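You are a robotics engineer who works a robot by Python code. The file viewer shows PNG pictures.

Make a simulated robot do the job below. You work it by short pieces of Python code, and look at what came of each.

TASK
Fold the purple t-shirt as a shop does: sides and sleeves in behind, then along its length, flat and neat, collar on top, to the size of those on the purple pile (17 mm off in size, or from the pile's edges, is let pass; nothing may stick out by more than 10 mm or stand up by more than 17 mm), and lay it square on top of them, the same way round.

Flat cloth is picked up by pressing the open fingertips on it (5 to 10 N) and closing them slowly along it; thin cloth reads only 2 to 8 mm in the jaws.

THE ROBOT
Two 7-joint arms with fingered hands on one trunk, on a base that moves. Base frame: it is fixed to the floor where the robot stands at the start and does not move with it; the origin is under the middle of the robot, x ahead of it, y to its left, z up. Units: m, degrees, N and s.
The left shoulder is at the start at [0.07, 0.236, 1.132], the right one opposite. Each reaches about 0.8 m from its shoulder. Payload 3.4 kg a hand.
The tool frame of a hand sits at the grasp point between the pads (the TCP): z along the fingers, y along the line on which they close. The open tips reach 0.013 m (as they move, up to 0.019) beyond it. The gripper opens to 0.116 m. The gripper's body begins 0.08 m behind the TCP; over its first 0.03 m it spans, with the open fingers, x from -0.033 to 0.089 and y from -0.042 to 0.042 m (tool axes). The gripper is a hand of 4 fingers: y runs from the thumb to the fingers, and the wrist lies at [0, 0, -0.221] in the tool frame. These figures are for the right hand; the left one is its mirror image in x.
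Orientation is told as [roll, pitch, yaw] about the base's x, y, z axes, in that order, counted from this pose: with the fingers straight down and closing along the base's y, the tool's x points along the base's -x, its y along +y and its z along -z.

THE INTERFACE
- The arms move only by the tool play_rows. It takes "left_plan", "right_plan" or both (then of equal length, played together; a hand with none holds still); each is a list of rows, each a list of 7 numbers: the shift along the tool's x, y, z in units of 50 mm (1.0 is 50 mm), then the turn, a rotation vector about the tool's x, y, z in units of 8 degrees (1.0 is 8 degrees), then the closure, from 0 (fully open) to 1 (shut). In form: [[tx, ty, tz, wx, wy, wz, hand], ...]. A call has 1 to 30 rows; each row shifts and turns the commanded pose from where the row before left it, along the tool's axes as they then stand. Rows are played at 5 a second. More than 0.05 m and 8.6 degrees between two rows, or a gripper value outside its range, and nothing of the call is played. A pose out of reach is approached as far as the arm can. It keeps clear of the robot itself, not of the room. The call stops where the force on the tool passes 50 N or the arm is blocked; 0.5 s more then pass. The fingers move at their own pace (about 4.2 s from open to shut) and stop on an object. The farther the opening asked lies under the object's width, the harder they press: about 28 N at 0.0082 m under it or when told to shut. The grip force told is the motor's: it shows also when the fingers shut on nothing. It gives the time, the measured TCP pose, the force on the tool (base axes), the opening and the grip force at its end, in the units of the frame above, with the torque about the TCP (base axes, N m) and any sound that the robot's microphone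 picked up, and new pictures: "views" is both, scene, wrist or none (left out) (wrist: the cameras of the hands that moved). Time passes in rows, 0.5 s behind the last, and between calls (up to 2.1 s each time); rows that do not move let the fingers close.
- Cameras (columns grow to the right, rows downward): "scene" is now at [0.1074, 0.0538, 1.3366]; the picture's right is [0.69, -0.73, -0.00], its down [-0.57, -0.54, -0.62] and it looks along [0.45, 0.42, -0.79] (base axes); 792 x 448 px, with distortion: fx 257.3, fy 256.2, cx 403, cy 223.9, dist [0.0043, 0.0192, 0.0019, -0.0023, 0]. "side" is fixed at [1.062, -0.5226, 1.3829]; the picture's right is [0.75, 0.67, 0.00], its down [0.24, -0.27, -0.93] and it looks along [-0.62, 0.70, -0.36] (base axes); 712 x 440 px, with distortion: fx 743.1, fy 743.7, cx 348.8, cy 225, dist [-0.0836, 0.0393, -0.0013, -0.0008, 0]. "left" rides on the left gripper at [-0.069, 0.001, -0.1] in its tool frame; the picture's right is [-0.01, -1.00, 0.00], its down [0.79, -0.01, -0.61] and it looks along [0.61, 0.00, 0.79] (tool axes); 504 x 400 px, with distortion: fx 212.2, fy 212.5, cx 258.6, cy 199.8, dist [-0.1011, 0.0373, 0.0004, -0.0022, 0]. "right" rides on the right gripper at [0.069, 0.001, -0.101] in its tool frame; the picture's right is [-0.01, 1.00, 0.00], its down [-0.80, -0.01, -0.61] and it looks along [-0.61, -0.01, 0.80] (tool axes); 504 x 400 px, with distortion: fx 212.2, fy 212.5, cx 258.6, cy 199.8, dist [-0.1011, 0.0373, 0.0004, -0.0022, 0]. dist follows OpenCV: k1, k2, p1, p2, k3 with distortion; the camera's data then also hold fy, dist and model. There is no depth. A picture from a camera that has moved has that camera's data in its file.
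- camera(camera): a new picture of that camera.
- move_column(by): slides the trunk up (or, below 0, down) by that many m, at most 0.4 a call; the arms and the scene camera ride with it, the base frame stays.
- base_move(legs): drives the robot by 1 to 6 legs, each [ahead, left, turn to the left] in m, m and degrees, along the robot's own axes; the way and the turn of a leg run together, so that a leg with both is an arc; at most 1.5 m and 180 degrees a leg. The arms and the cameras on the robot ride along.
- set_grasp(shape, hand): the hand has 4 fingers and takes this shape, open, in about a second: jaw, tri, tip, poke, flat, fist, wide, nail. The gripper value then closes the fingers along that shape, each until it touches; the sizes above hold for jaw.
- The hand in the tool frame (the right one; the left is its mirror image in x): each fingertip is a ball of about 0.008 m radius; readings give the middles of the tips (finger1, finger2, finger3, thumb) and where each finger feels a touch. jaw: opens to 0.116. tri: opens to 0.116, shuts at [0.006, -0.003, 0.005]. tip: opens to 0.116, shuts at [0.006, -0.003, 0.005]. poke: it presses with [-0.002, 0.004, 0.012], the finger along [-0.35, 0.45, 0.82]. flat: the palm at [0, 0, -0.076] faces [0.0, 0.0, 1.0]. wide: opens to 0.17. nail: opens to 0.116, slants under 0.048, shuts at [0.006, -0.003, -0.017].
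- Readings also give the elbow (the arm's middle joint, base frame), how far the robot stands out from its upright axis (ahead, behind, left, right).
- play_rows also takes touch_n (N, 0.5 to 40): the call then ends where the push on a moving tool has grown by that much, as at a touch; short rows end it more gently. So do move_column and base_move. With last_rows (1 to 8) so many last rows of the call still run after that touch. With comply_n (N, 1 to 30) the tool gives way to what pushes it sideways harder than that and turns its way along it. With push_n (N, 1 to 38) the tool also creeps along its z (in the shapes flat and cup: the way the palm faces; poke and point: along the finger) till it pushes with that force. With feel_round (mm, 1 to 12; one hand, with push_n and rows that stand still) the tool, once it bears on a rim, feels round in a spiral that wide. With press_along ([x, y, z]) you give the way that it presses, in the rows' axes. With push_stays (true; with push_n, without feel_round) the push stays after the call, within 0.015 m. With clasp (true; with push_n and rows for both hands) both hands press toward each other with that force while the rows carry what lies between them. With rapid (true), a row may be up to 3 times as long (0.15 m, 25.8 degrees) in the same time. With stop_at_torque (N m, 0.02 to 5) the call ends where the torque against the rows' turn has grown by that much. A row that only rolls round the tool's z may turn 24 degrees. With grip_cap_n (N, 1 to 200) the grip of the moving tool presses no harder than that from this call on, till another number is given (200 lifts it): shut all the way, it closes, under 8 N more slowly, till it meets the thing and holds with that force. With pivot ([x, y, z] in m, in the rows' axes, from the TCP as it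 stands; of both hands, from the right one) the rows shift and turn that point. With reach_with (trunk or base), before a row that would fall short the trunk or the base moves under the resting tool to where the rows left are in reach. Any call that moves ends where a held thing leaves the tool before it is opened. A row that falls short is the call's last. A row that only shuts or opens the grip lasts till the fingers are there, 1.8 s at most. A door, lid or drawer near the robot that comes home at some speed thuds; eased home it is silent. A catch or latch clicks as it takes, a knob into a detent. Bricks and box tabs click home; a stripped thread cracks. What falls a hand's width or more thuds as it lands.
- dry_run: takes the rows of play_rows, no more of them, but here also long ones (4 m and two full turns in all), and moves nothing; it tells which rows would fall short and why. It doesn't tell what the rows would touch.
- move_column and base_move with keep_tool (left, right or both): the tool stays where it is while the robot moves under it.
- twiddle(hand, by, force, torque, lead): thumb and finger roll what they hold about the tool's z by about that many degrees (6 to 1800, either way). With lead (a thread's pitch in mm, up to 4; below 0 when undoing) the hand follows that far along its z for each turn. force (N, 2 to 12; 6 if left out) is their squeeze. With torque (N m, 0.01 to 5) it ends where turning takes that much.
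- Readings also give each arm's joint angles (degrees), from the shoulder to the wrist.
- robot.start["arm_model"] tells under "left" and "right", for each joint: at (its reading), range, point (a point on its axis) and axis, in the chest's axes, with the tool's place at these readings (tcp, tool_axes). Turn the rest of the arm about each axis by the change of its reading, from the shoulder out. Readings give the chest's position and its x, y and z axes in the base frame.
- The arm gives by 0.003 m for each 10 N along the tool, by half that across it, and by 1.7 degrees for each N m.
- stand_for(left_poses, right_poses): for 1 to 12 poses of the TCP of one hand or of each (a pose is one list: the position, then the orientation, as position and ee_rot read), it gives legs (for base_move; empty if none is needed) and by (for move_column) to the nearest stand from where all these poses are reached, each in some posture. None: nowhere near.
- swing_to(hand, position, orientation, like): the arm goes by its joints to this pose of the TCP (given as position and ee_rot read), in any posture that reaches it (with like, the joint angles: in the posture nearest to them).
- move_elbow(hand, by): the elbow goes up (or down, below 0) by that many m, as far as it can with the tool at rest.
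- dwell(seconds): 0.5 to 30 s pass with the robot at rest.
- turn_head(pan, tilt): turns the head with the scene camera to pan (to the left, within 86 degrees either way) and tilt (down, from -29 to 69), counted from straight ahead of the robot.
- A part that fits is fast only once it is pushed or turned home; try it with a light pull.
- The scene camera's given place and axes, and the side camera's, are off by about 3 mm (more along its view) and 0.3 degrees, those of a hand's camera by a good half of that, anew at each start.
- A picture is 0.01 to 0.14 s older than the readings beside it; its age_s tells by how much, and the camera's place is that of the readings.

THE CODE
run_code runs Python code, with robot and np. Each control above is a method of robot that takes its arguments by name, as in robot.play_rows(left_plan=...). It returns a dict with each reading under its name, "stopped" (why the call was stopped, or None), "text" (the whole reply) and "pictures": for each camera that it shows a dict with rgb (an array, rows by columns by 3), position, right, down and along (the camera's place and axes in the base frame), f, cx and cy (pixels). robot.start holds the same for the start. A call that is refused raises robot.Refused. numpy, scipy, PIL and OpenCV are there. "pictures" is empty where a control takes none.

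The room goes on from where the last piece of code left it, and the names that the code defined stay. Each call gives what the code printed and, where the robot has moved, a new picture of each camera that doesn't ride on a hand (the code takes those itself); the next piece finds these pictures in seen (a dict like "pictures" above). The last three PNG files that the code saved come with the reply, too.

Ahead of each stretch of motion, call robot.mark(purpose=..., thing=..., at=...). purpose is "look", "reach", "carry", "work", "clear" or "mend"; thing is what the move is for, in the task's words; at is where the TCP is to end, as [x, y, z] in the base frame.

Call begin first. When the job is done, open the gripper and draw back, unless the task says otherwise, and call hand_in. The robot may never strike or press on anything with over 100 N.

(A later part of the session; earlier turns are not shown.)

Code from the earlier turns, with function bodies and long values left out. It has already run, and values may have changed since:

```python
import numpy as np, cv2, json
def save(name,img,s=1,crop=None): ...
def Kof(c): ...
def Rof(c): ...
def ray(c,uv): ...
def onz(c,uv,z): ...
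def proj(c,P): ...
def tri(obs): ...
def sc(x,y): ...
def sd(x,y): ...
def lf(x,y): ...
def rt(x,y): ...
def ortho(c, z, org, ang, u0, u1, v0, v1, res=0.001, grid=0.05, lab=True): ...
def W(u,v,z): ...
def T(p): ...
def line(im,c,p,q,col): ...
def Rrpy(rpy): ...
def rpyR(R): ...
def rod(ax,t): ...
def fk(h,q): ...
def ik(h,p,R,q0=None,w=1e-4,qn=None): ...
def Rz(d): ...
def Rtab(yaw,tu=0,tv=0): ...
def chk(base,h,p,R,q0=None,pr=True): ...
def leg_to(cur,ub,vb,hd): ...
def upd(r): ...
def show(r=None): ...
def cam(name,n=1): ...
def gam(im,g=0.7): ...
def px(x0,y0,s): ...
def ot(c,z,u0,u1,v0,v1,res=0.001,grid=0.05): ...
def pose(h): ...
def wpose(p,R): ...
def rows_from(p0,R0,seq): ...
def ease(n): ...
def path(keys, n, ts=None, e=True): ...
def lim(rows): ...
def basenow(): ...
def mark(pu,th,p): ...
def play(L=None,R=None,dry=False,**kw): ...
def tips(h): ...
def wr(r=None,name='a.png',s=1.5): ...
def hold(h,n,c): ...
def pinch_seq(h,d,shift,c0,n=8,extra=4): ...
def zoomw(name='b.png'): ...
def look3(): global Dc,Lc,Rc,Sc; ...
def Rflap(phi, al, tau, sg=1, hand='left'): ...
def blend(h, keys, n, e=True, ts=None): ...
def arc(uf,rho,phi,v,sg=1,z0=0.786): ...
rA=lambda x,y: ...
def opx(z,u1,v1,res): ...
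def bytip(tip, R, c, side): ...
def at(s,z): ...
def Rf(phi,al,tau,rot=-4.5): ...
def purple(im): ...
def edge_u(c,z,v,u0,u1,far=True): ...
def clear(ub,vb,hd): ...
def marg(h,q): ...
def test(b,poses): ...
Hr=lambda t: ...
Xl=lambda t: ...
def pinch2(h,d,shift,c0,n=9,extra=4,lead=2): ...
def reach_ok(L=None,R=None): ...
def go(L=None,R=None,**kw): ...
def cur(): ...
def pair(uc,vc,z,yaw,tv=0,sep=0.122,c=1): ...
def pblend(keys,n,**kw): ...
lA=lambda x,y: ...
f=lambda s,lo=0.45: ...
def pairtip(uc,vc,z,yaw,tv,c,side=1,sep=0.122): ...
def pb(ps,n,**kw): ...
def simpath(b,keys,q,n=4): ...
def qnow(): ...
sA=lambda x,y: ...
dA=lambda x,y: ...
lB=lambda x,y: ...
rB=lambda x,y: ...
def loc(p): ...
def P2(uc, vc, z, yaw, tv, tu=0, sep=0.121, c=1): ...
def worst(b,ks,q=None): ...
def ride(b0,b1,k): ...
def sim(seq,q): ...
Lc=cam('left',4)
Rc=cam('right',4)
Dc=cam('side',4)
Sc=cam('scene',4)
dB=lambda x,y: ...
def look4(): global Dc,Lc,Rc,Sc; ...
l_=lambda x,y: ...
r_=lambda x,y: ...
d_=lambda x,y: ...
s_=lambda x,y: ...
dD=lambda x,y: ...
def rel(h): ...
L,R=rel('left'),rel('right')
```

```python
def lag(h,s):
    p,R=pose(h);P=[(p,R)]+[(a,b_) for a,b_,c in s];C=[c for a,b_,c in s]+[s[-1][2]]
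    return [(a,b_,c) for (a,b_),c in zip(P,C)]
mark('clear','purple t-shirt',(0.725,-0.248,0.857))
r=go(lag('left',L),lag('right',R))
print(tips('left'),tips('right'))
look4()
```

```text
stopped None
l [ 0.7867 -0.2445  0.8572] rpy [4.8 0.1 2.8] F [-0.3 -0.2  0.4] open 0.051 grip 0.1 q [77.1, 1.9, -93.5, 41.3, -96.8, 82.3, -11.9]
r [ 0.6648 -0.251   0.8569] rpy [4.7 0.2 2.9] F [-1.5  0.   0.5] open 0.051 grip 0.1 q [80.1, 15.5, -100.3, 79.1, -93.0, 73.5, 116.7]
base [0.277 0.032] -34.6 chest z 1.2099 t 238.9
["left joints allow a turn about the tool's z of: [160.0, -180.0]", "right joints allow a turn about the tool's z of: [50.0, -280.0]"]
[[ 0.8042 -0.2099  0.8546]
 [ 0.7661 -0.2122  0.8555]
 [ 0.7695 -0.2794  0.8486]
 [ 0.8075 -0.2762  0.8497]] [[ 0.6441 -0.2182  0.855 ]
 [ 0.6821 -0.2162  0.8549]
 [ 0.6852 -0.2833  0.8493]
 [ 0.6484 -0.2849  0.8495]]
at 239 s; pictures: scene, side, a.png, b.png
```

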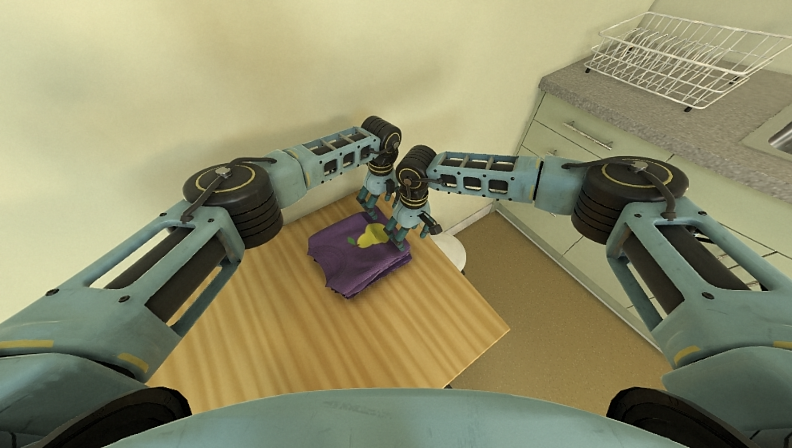

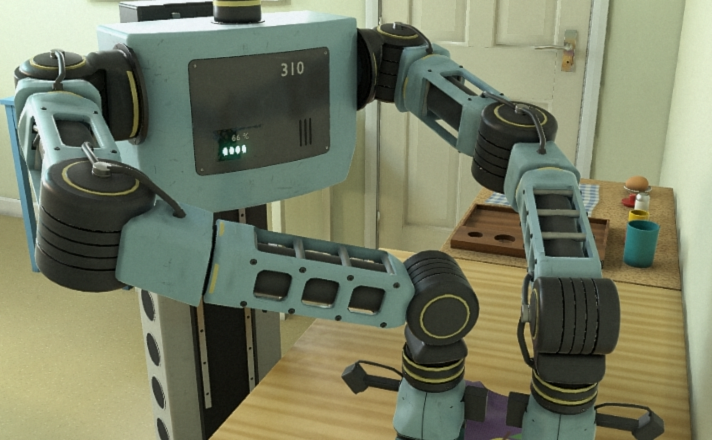

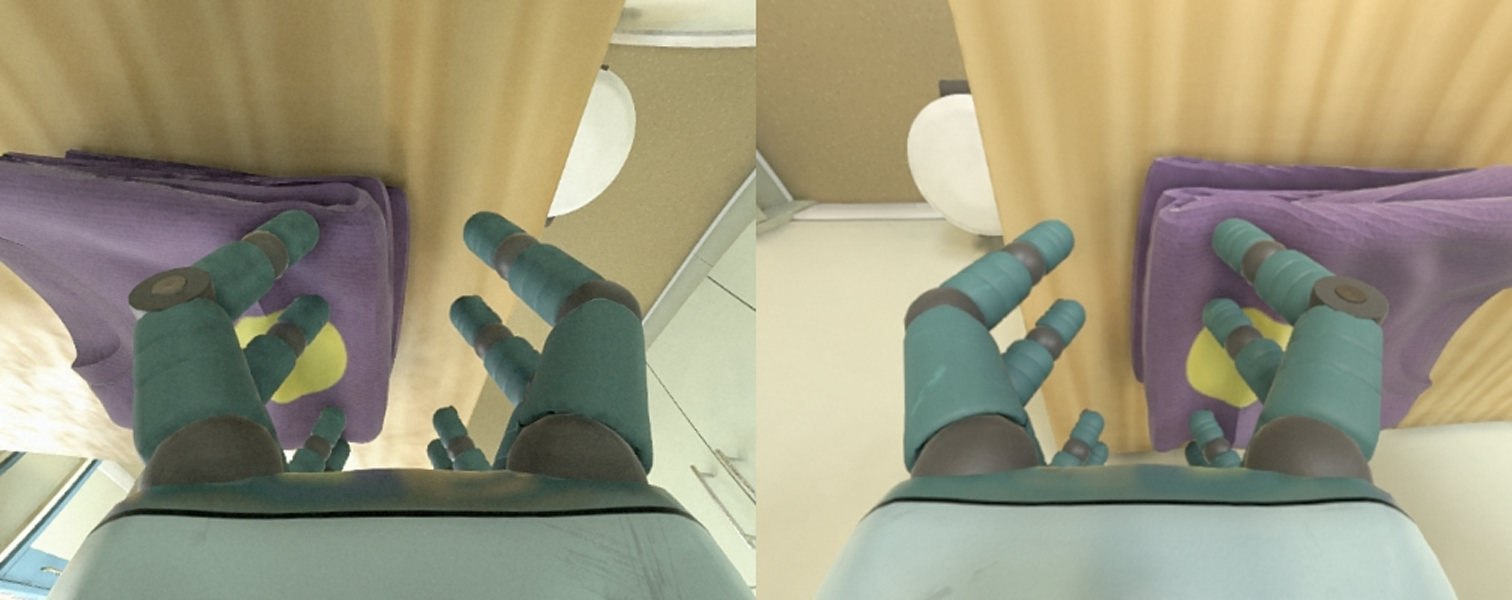

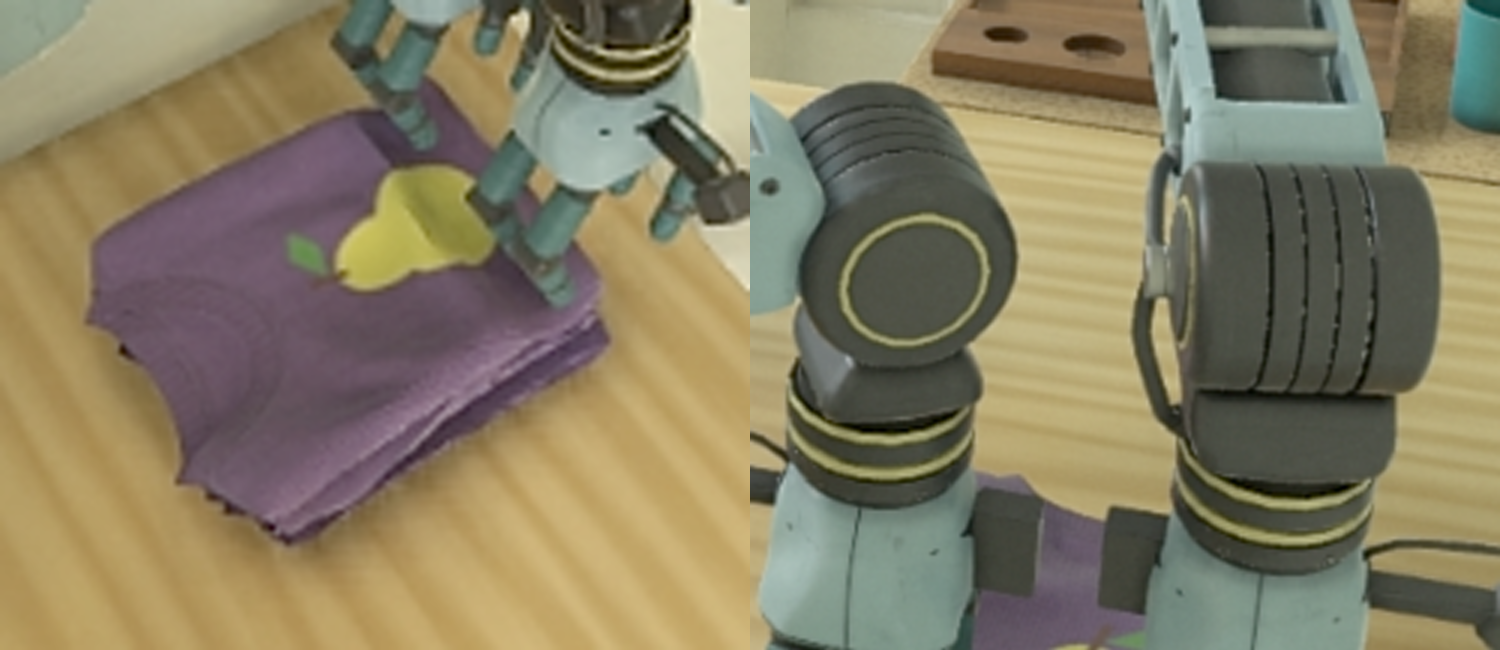

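```python
L1,R1,S1,D1=cam('left',5),cam('right',5),cam('scene',5),cam('side',3)
save('a.png',gam(L1['rgb'],0.6),5,(0,85,300,310))
save('b.png',gam(R1['rgb'],0.6),5,(220,85,504,310))
save('c.png',gam(S1['rgb'],0.65),10,(295,195,425,305))
```

```text
at 239 s; pictures: a.png, b.png, c.png
```

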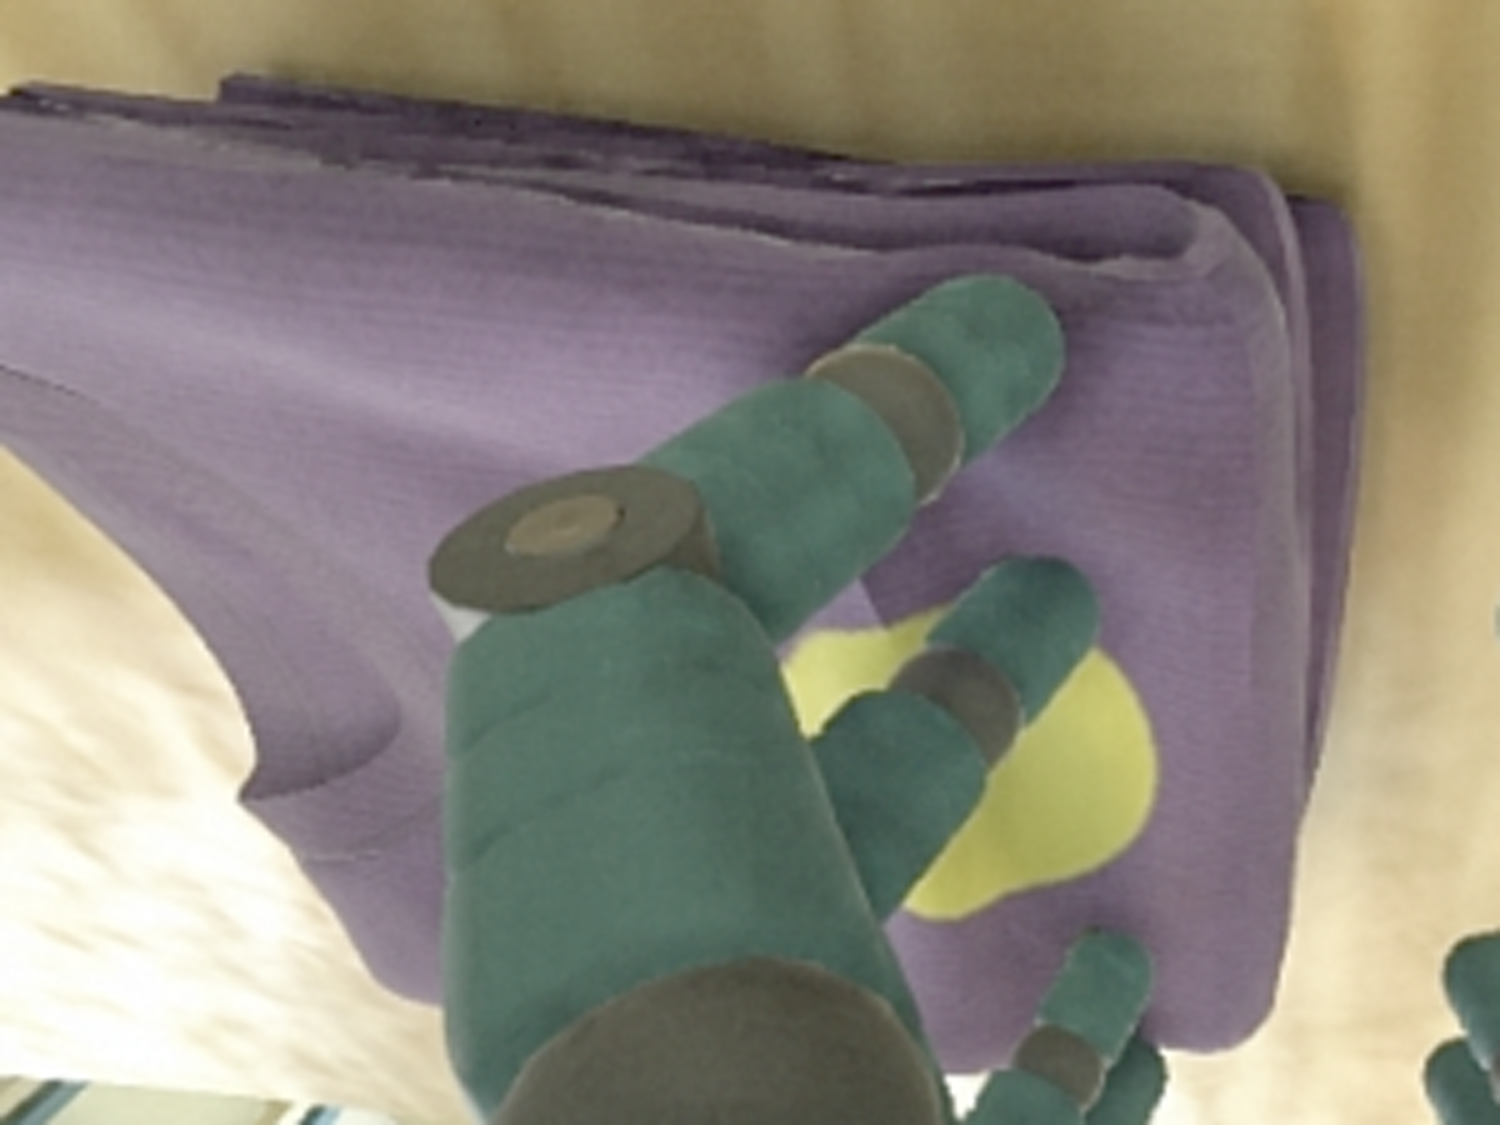

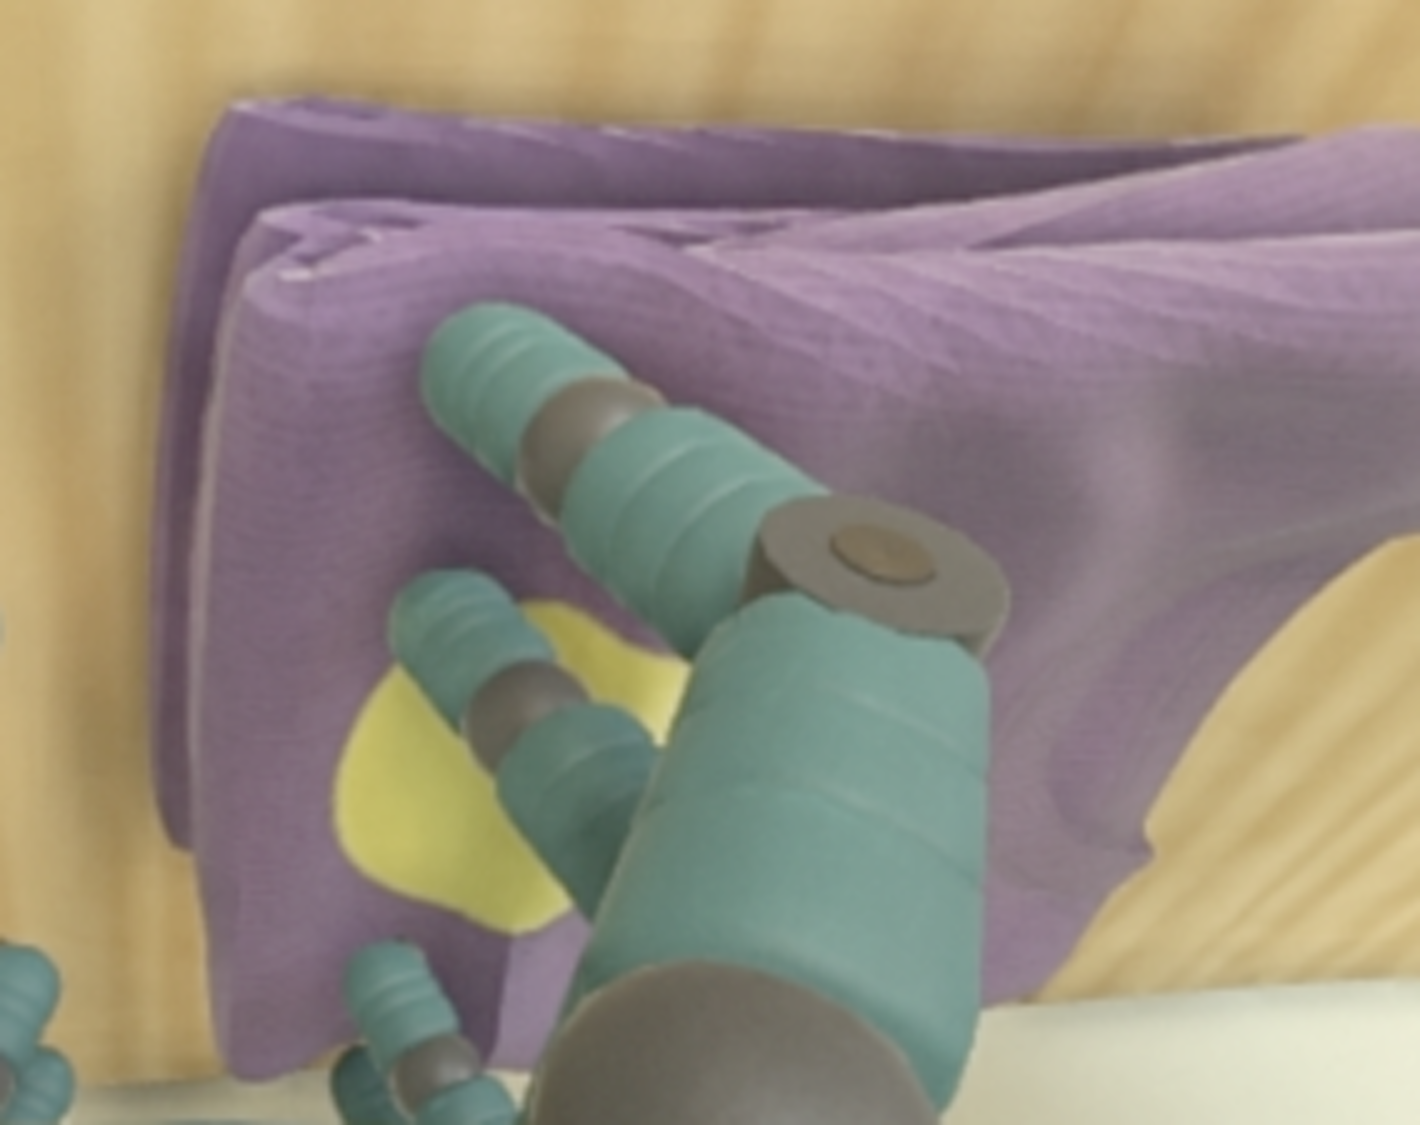

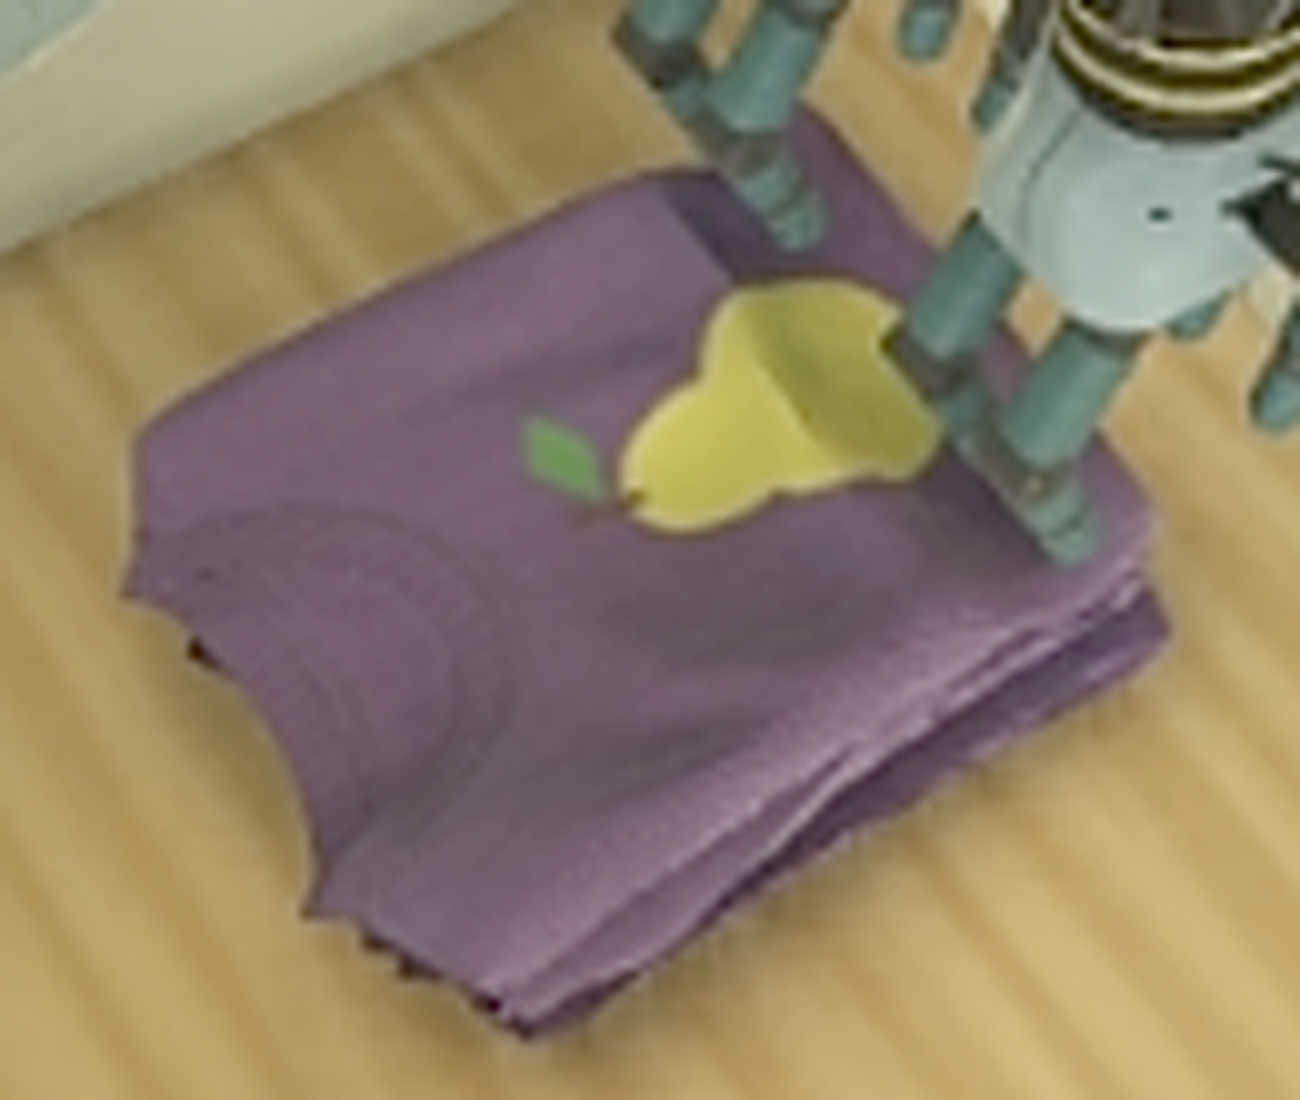

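```python
a_=px(0,85,5);b_=px(220,85,5);c_=px(295,195,10)
print(a_(0,0))
for nm,obs in dict(ridgeFar=[(L1,a_(890,627)),(R1,b_(512,932)),(S1,c_(735,288))],
  pearBottom=[(L1,a_(1157,770)),(R1,b_(333,795))],pearNear=[(L1,a_(945,920)),(R1,b_(545,602)),(S1,c_(900,480))],
  foldFar=[(L1,a_(1235,240)),(R1,b_(245,1078))],foldNear=[(L1,a_(1255,1040)),(R1,b_(255,285)),(S1,c_(1150,515))],
  neckFar=[(R1,b_(1152,852)),(S1,c_(122,597))],neckNear=[(L1,a_(238,798)),(S1,c_(303,915))],
  ridgeEdge=[(R1,b_(492,1062)),(S1,c_(648,178))],shNear=[(L1,a_(385,992)),(S1,c_(490,1000))],shFar=[(R1,b_(1035,1000)),(S1,c_(135,445))]).items():
    p,e=tri(obs);print(nm,T(p).round(4),e)
```

```text
(-0.4, 84.6)
ridgeFar [ 0.7586 -0.189   0.8517] [1.3, 0.2, 1.2]
pearBottom [ 0.727  -0.2251  0.8448] [0.6, 0.6]
pearNear [ 0.6873 -0.193   0.848 ] [6.8, 6.3, 0.9]
foldFar [ 0.8144 -0.2345  0.8467] [1.8, 1.8]
foldNear [ 0.6435 -0.2429  0.8426] [1.3, 0.8, 1.9]
neckFar [ 0.7787 -0.018   0.8306] [0.1, 0.1]
neckNear [ 0.6726 -0.02    0.8351] [0.3, 0.3]
ridgeEdge [ 0.8003 -0.185   0.8558] [1.5, 1.5]
shNear [ 0.6249 -0.0444  0.8499] [2.1, 2.1]
shFar [ 0.8116 -0.0396  0.8445] [2.2, 2.2]
at 239 s; pictures: none, as the robot has not moved
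```

```python
def smooth(h,dv):
    p,R=pose(h);s=[]
    for dz in(0.004,0.008,0.011,0.012,0.012,0.012,0.012): s.append((p+[0,0,-dz],R,0.55))
    for t in(0.25,0.5,0.75,1,1): s.append((p+[0.05*dv*t,-dv*t,-0.012],R,0.55))
    return s
mark('work','purple t-shirt, smoothing it flat',(0.726,-0.253,0.842))
r=go(smooth('left',0.006),smooth('right',0.004),push_n=3)
print(tips('left'),tips('right'))
look4()
```

```text
stopped None
l [ 0.7865 -0.2504  0.8404] rpy [4.9 0.1 2.8] F [-0.3  1.6  1.8] open 0.0519 grip 0.0 q [75.3, -2.8, -93.9, 32.8, -96.9, 80.6, -15.5]
r [ 0.665  -0.2552  0.8457] rpy [4.8 0.2 2.9] F [-0.3 -0.4  1.6] open 0.0513 grip 0.0 q [78.9, 15.3, -100.7, 77.5, -93.4, 72.5, 115.5]
base [0.277 0.032] -34.5 chest z 1.21 t 241.8
["left joints allow a turn about the tool's z of: [150.0, -190.0]", "right joints allow a turn about the tool's z of: [60.0, -280.0]"]
[[ 0.8036 -0.2142  0.838 ]
 [ 0.766  -0.216   0.8389]
 [ 0.7693 -0.2853  0.8317]
 [ 0.8073 -0.2821  0.8328]] [[ 0.6443 -0.2224  0.8439]
 [ 0.6823 -0.2204  0.8438]
 [ 0.6855 -0.2875  0.838 ]
 [ 0.6486 -0.2892  0.8383]]
at 242 s; pictures: scene, side, a.png, b.png
```

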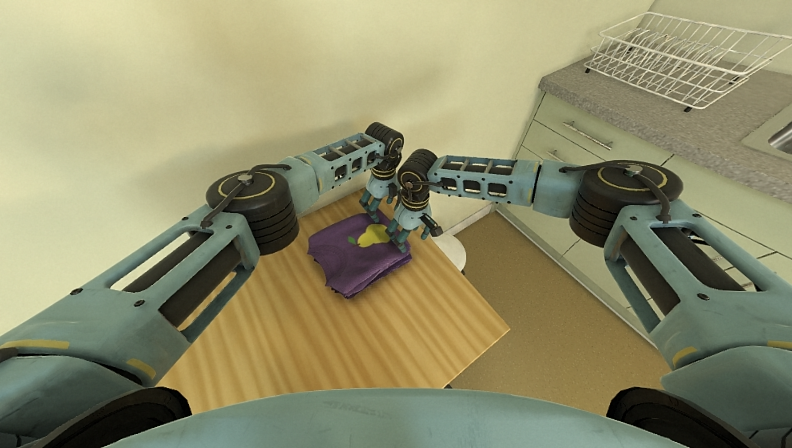

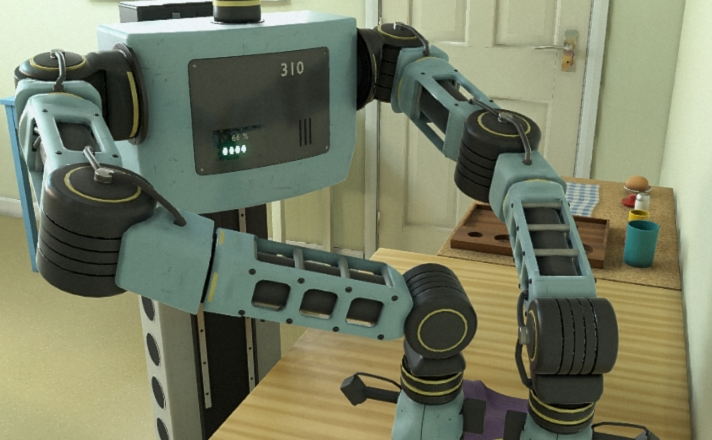

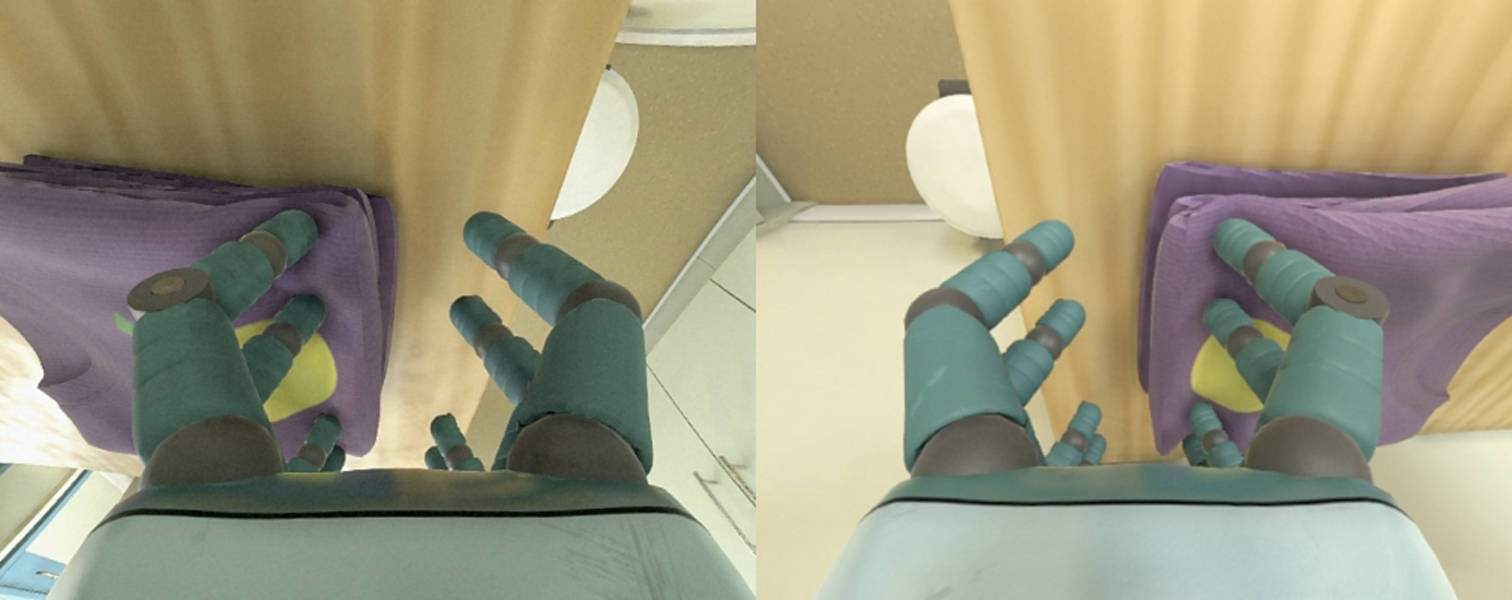

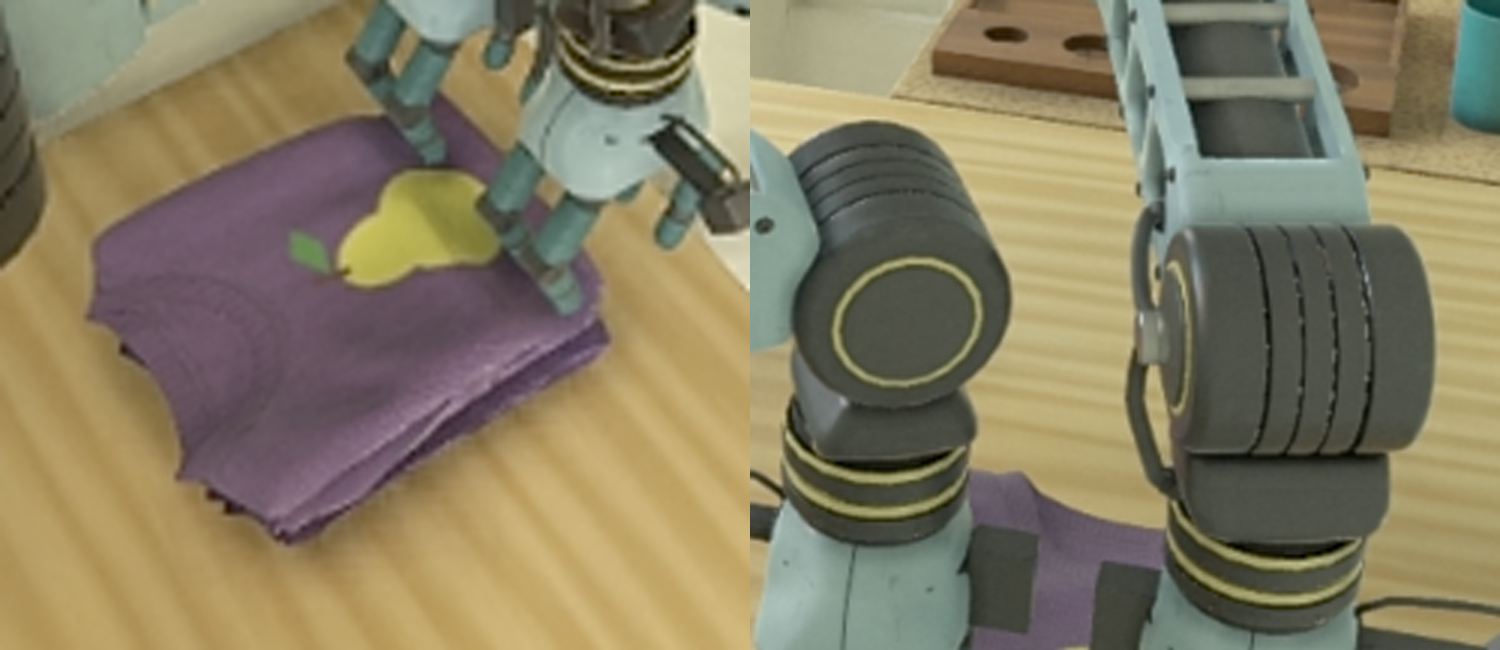

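```python
ks=[P2(0.726,-0.253,0.875,2.8,4,0,0.122,0.55),P2(0.724,-0.215,0.93,2.5,2,0,0.126,0.28),P2(0.722,-0.135,0.975,2,0,0,0.13,0.0)]
L,R=pb(ks,16,ts=[0,0.3,0.62,1])
mark('clear','purple t-shirt',(0.722,-0.135,0.975))
r=go(L,R)
look4()
```

```text
stopped None
l [ 0.7868 -0.1322  0.9741] rpy [ 0.  -0.2  2.2] F [-1.2  0.3  0.7] open 0.116 grip 0.1 q [86.8, 37.8, -88.0, 91.9, -92.9, 90.1, 0.9]
r [ 0.6574 -0.1365  0.9746] rpy [0.1 0.2 1.8] F [-1.2 -0.2  1.5] open 0.116 grip 0.0 q [91.6, 3.3, -93.8, 87.8, -88.2, 86.4, 138.0]
base [0.277 0.032] -34.5 chest z 1.2099 t 246.2
["left joints allow a turn about the tool's z of: [170.0, -170.0]", "right joints allow a turn about the tool's z of: [30.0, -310.0]"]
at 246 s; pictures: scene, side, a.png, b.png
```

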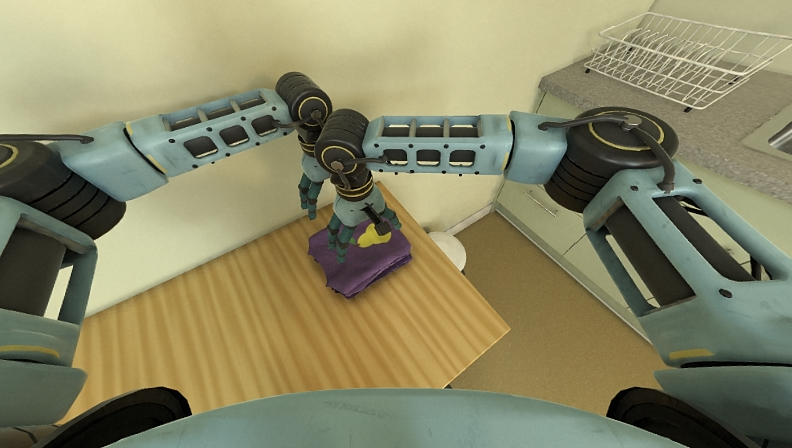

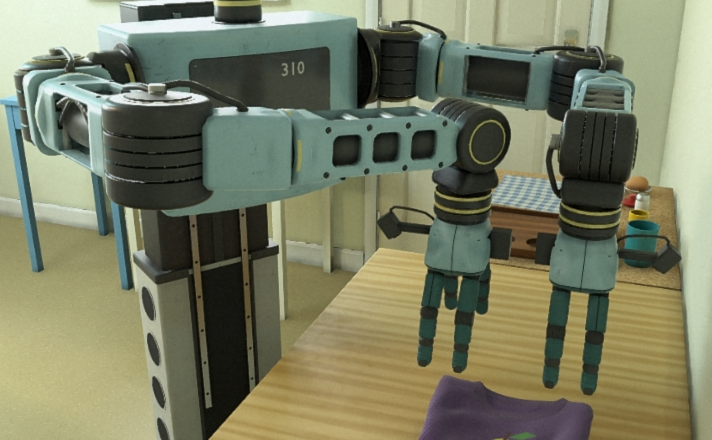

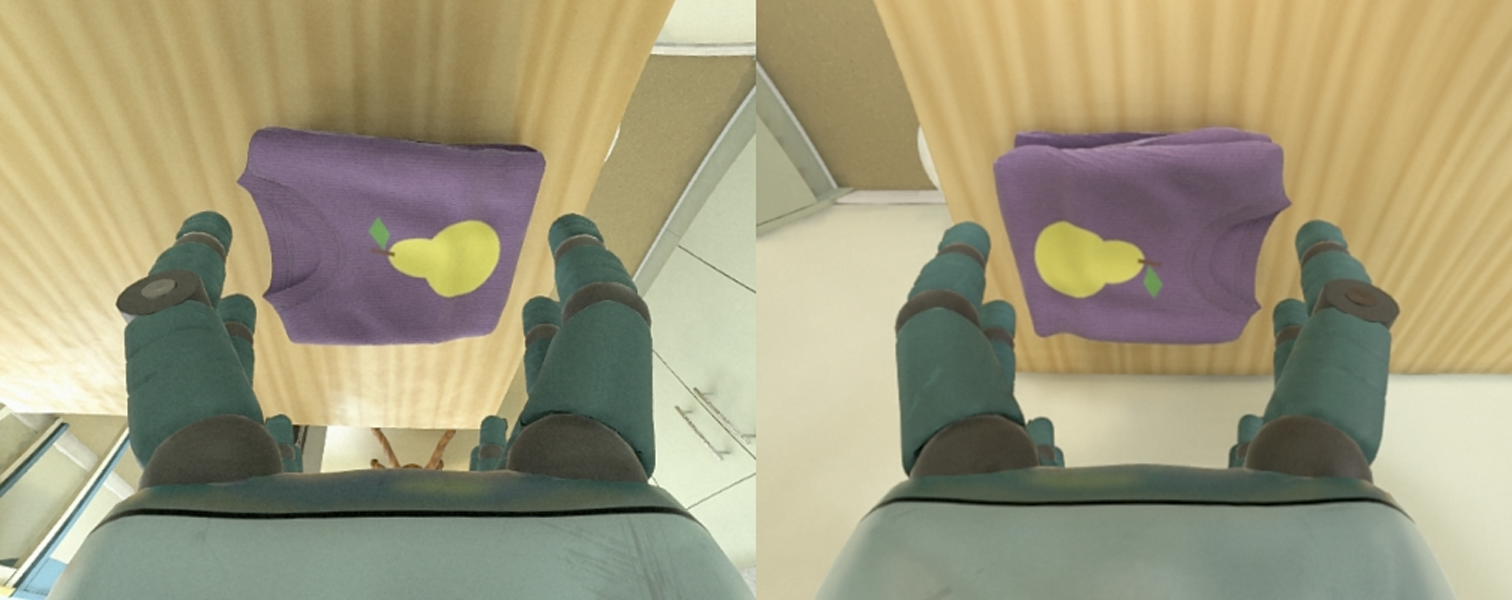

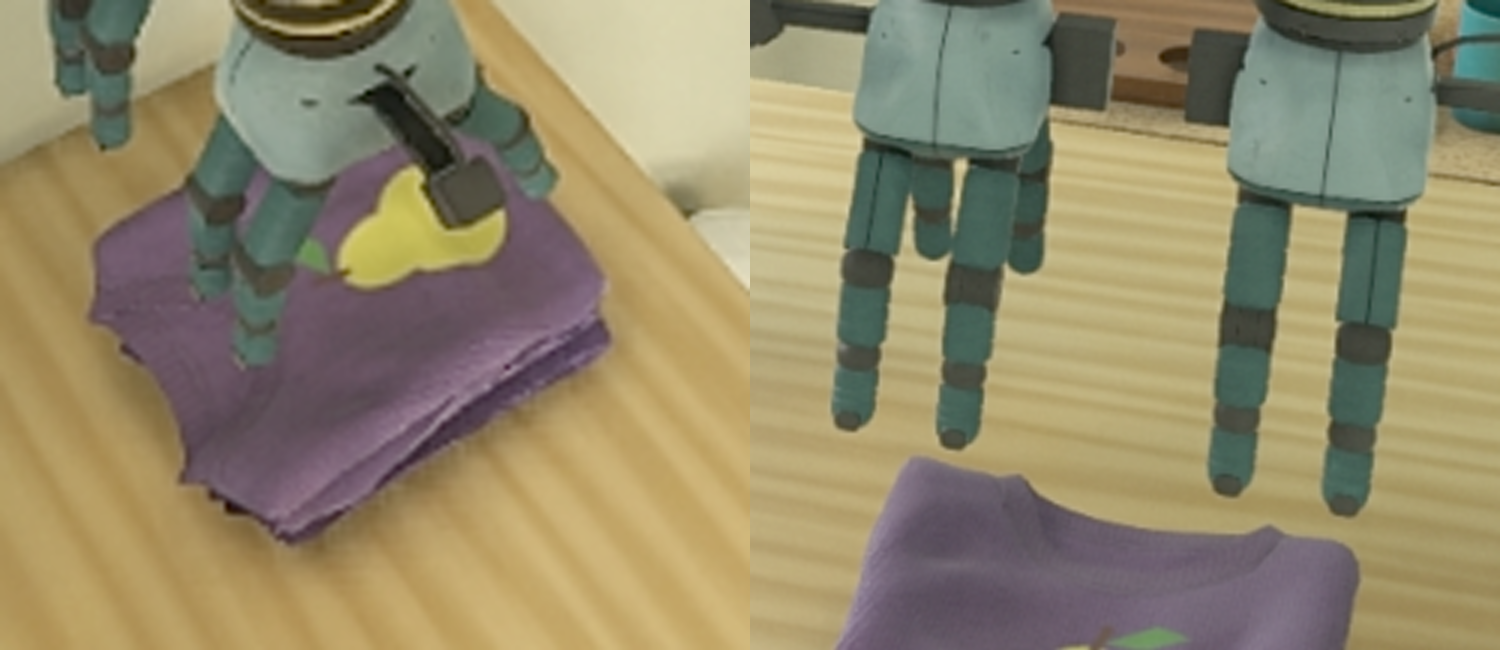

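```python
L2,R2,S2,D2=cam('left',8),cam('right',8),cam('scene',6),cam('side',6)
save('a.png',gam(L2['rgb'],0.65),6,(145,70,385,245))
save('b.png',gam(R2['rgb'],0.65),6,(140,70,380,245))
save('c.png',np.hstack([gam(ot(L2,0.843,0.60,0.84,-0.28,0.02,0.0004,0.02),0.7),gam(ot(R2,0.843,0.60,0.84,-0.28,0.02,0.0004,0.02),0.7)]))
```

```text
at 246 s; pictures: a.png, b.png, c.png
```

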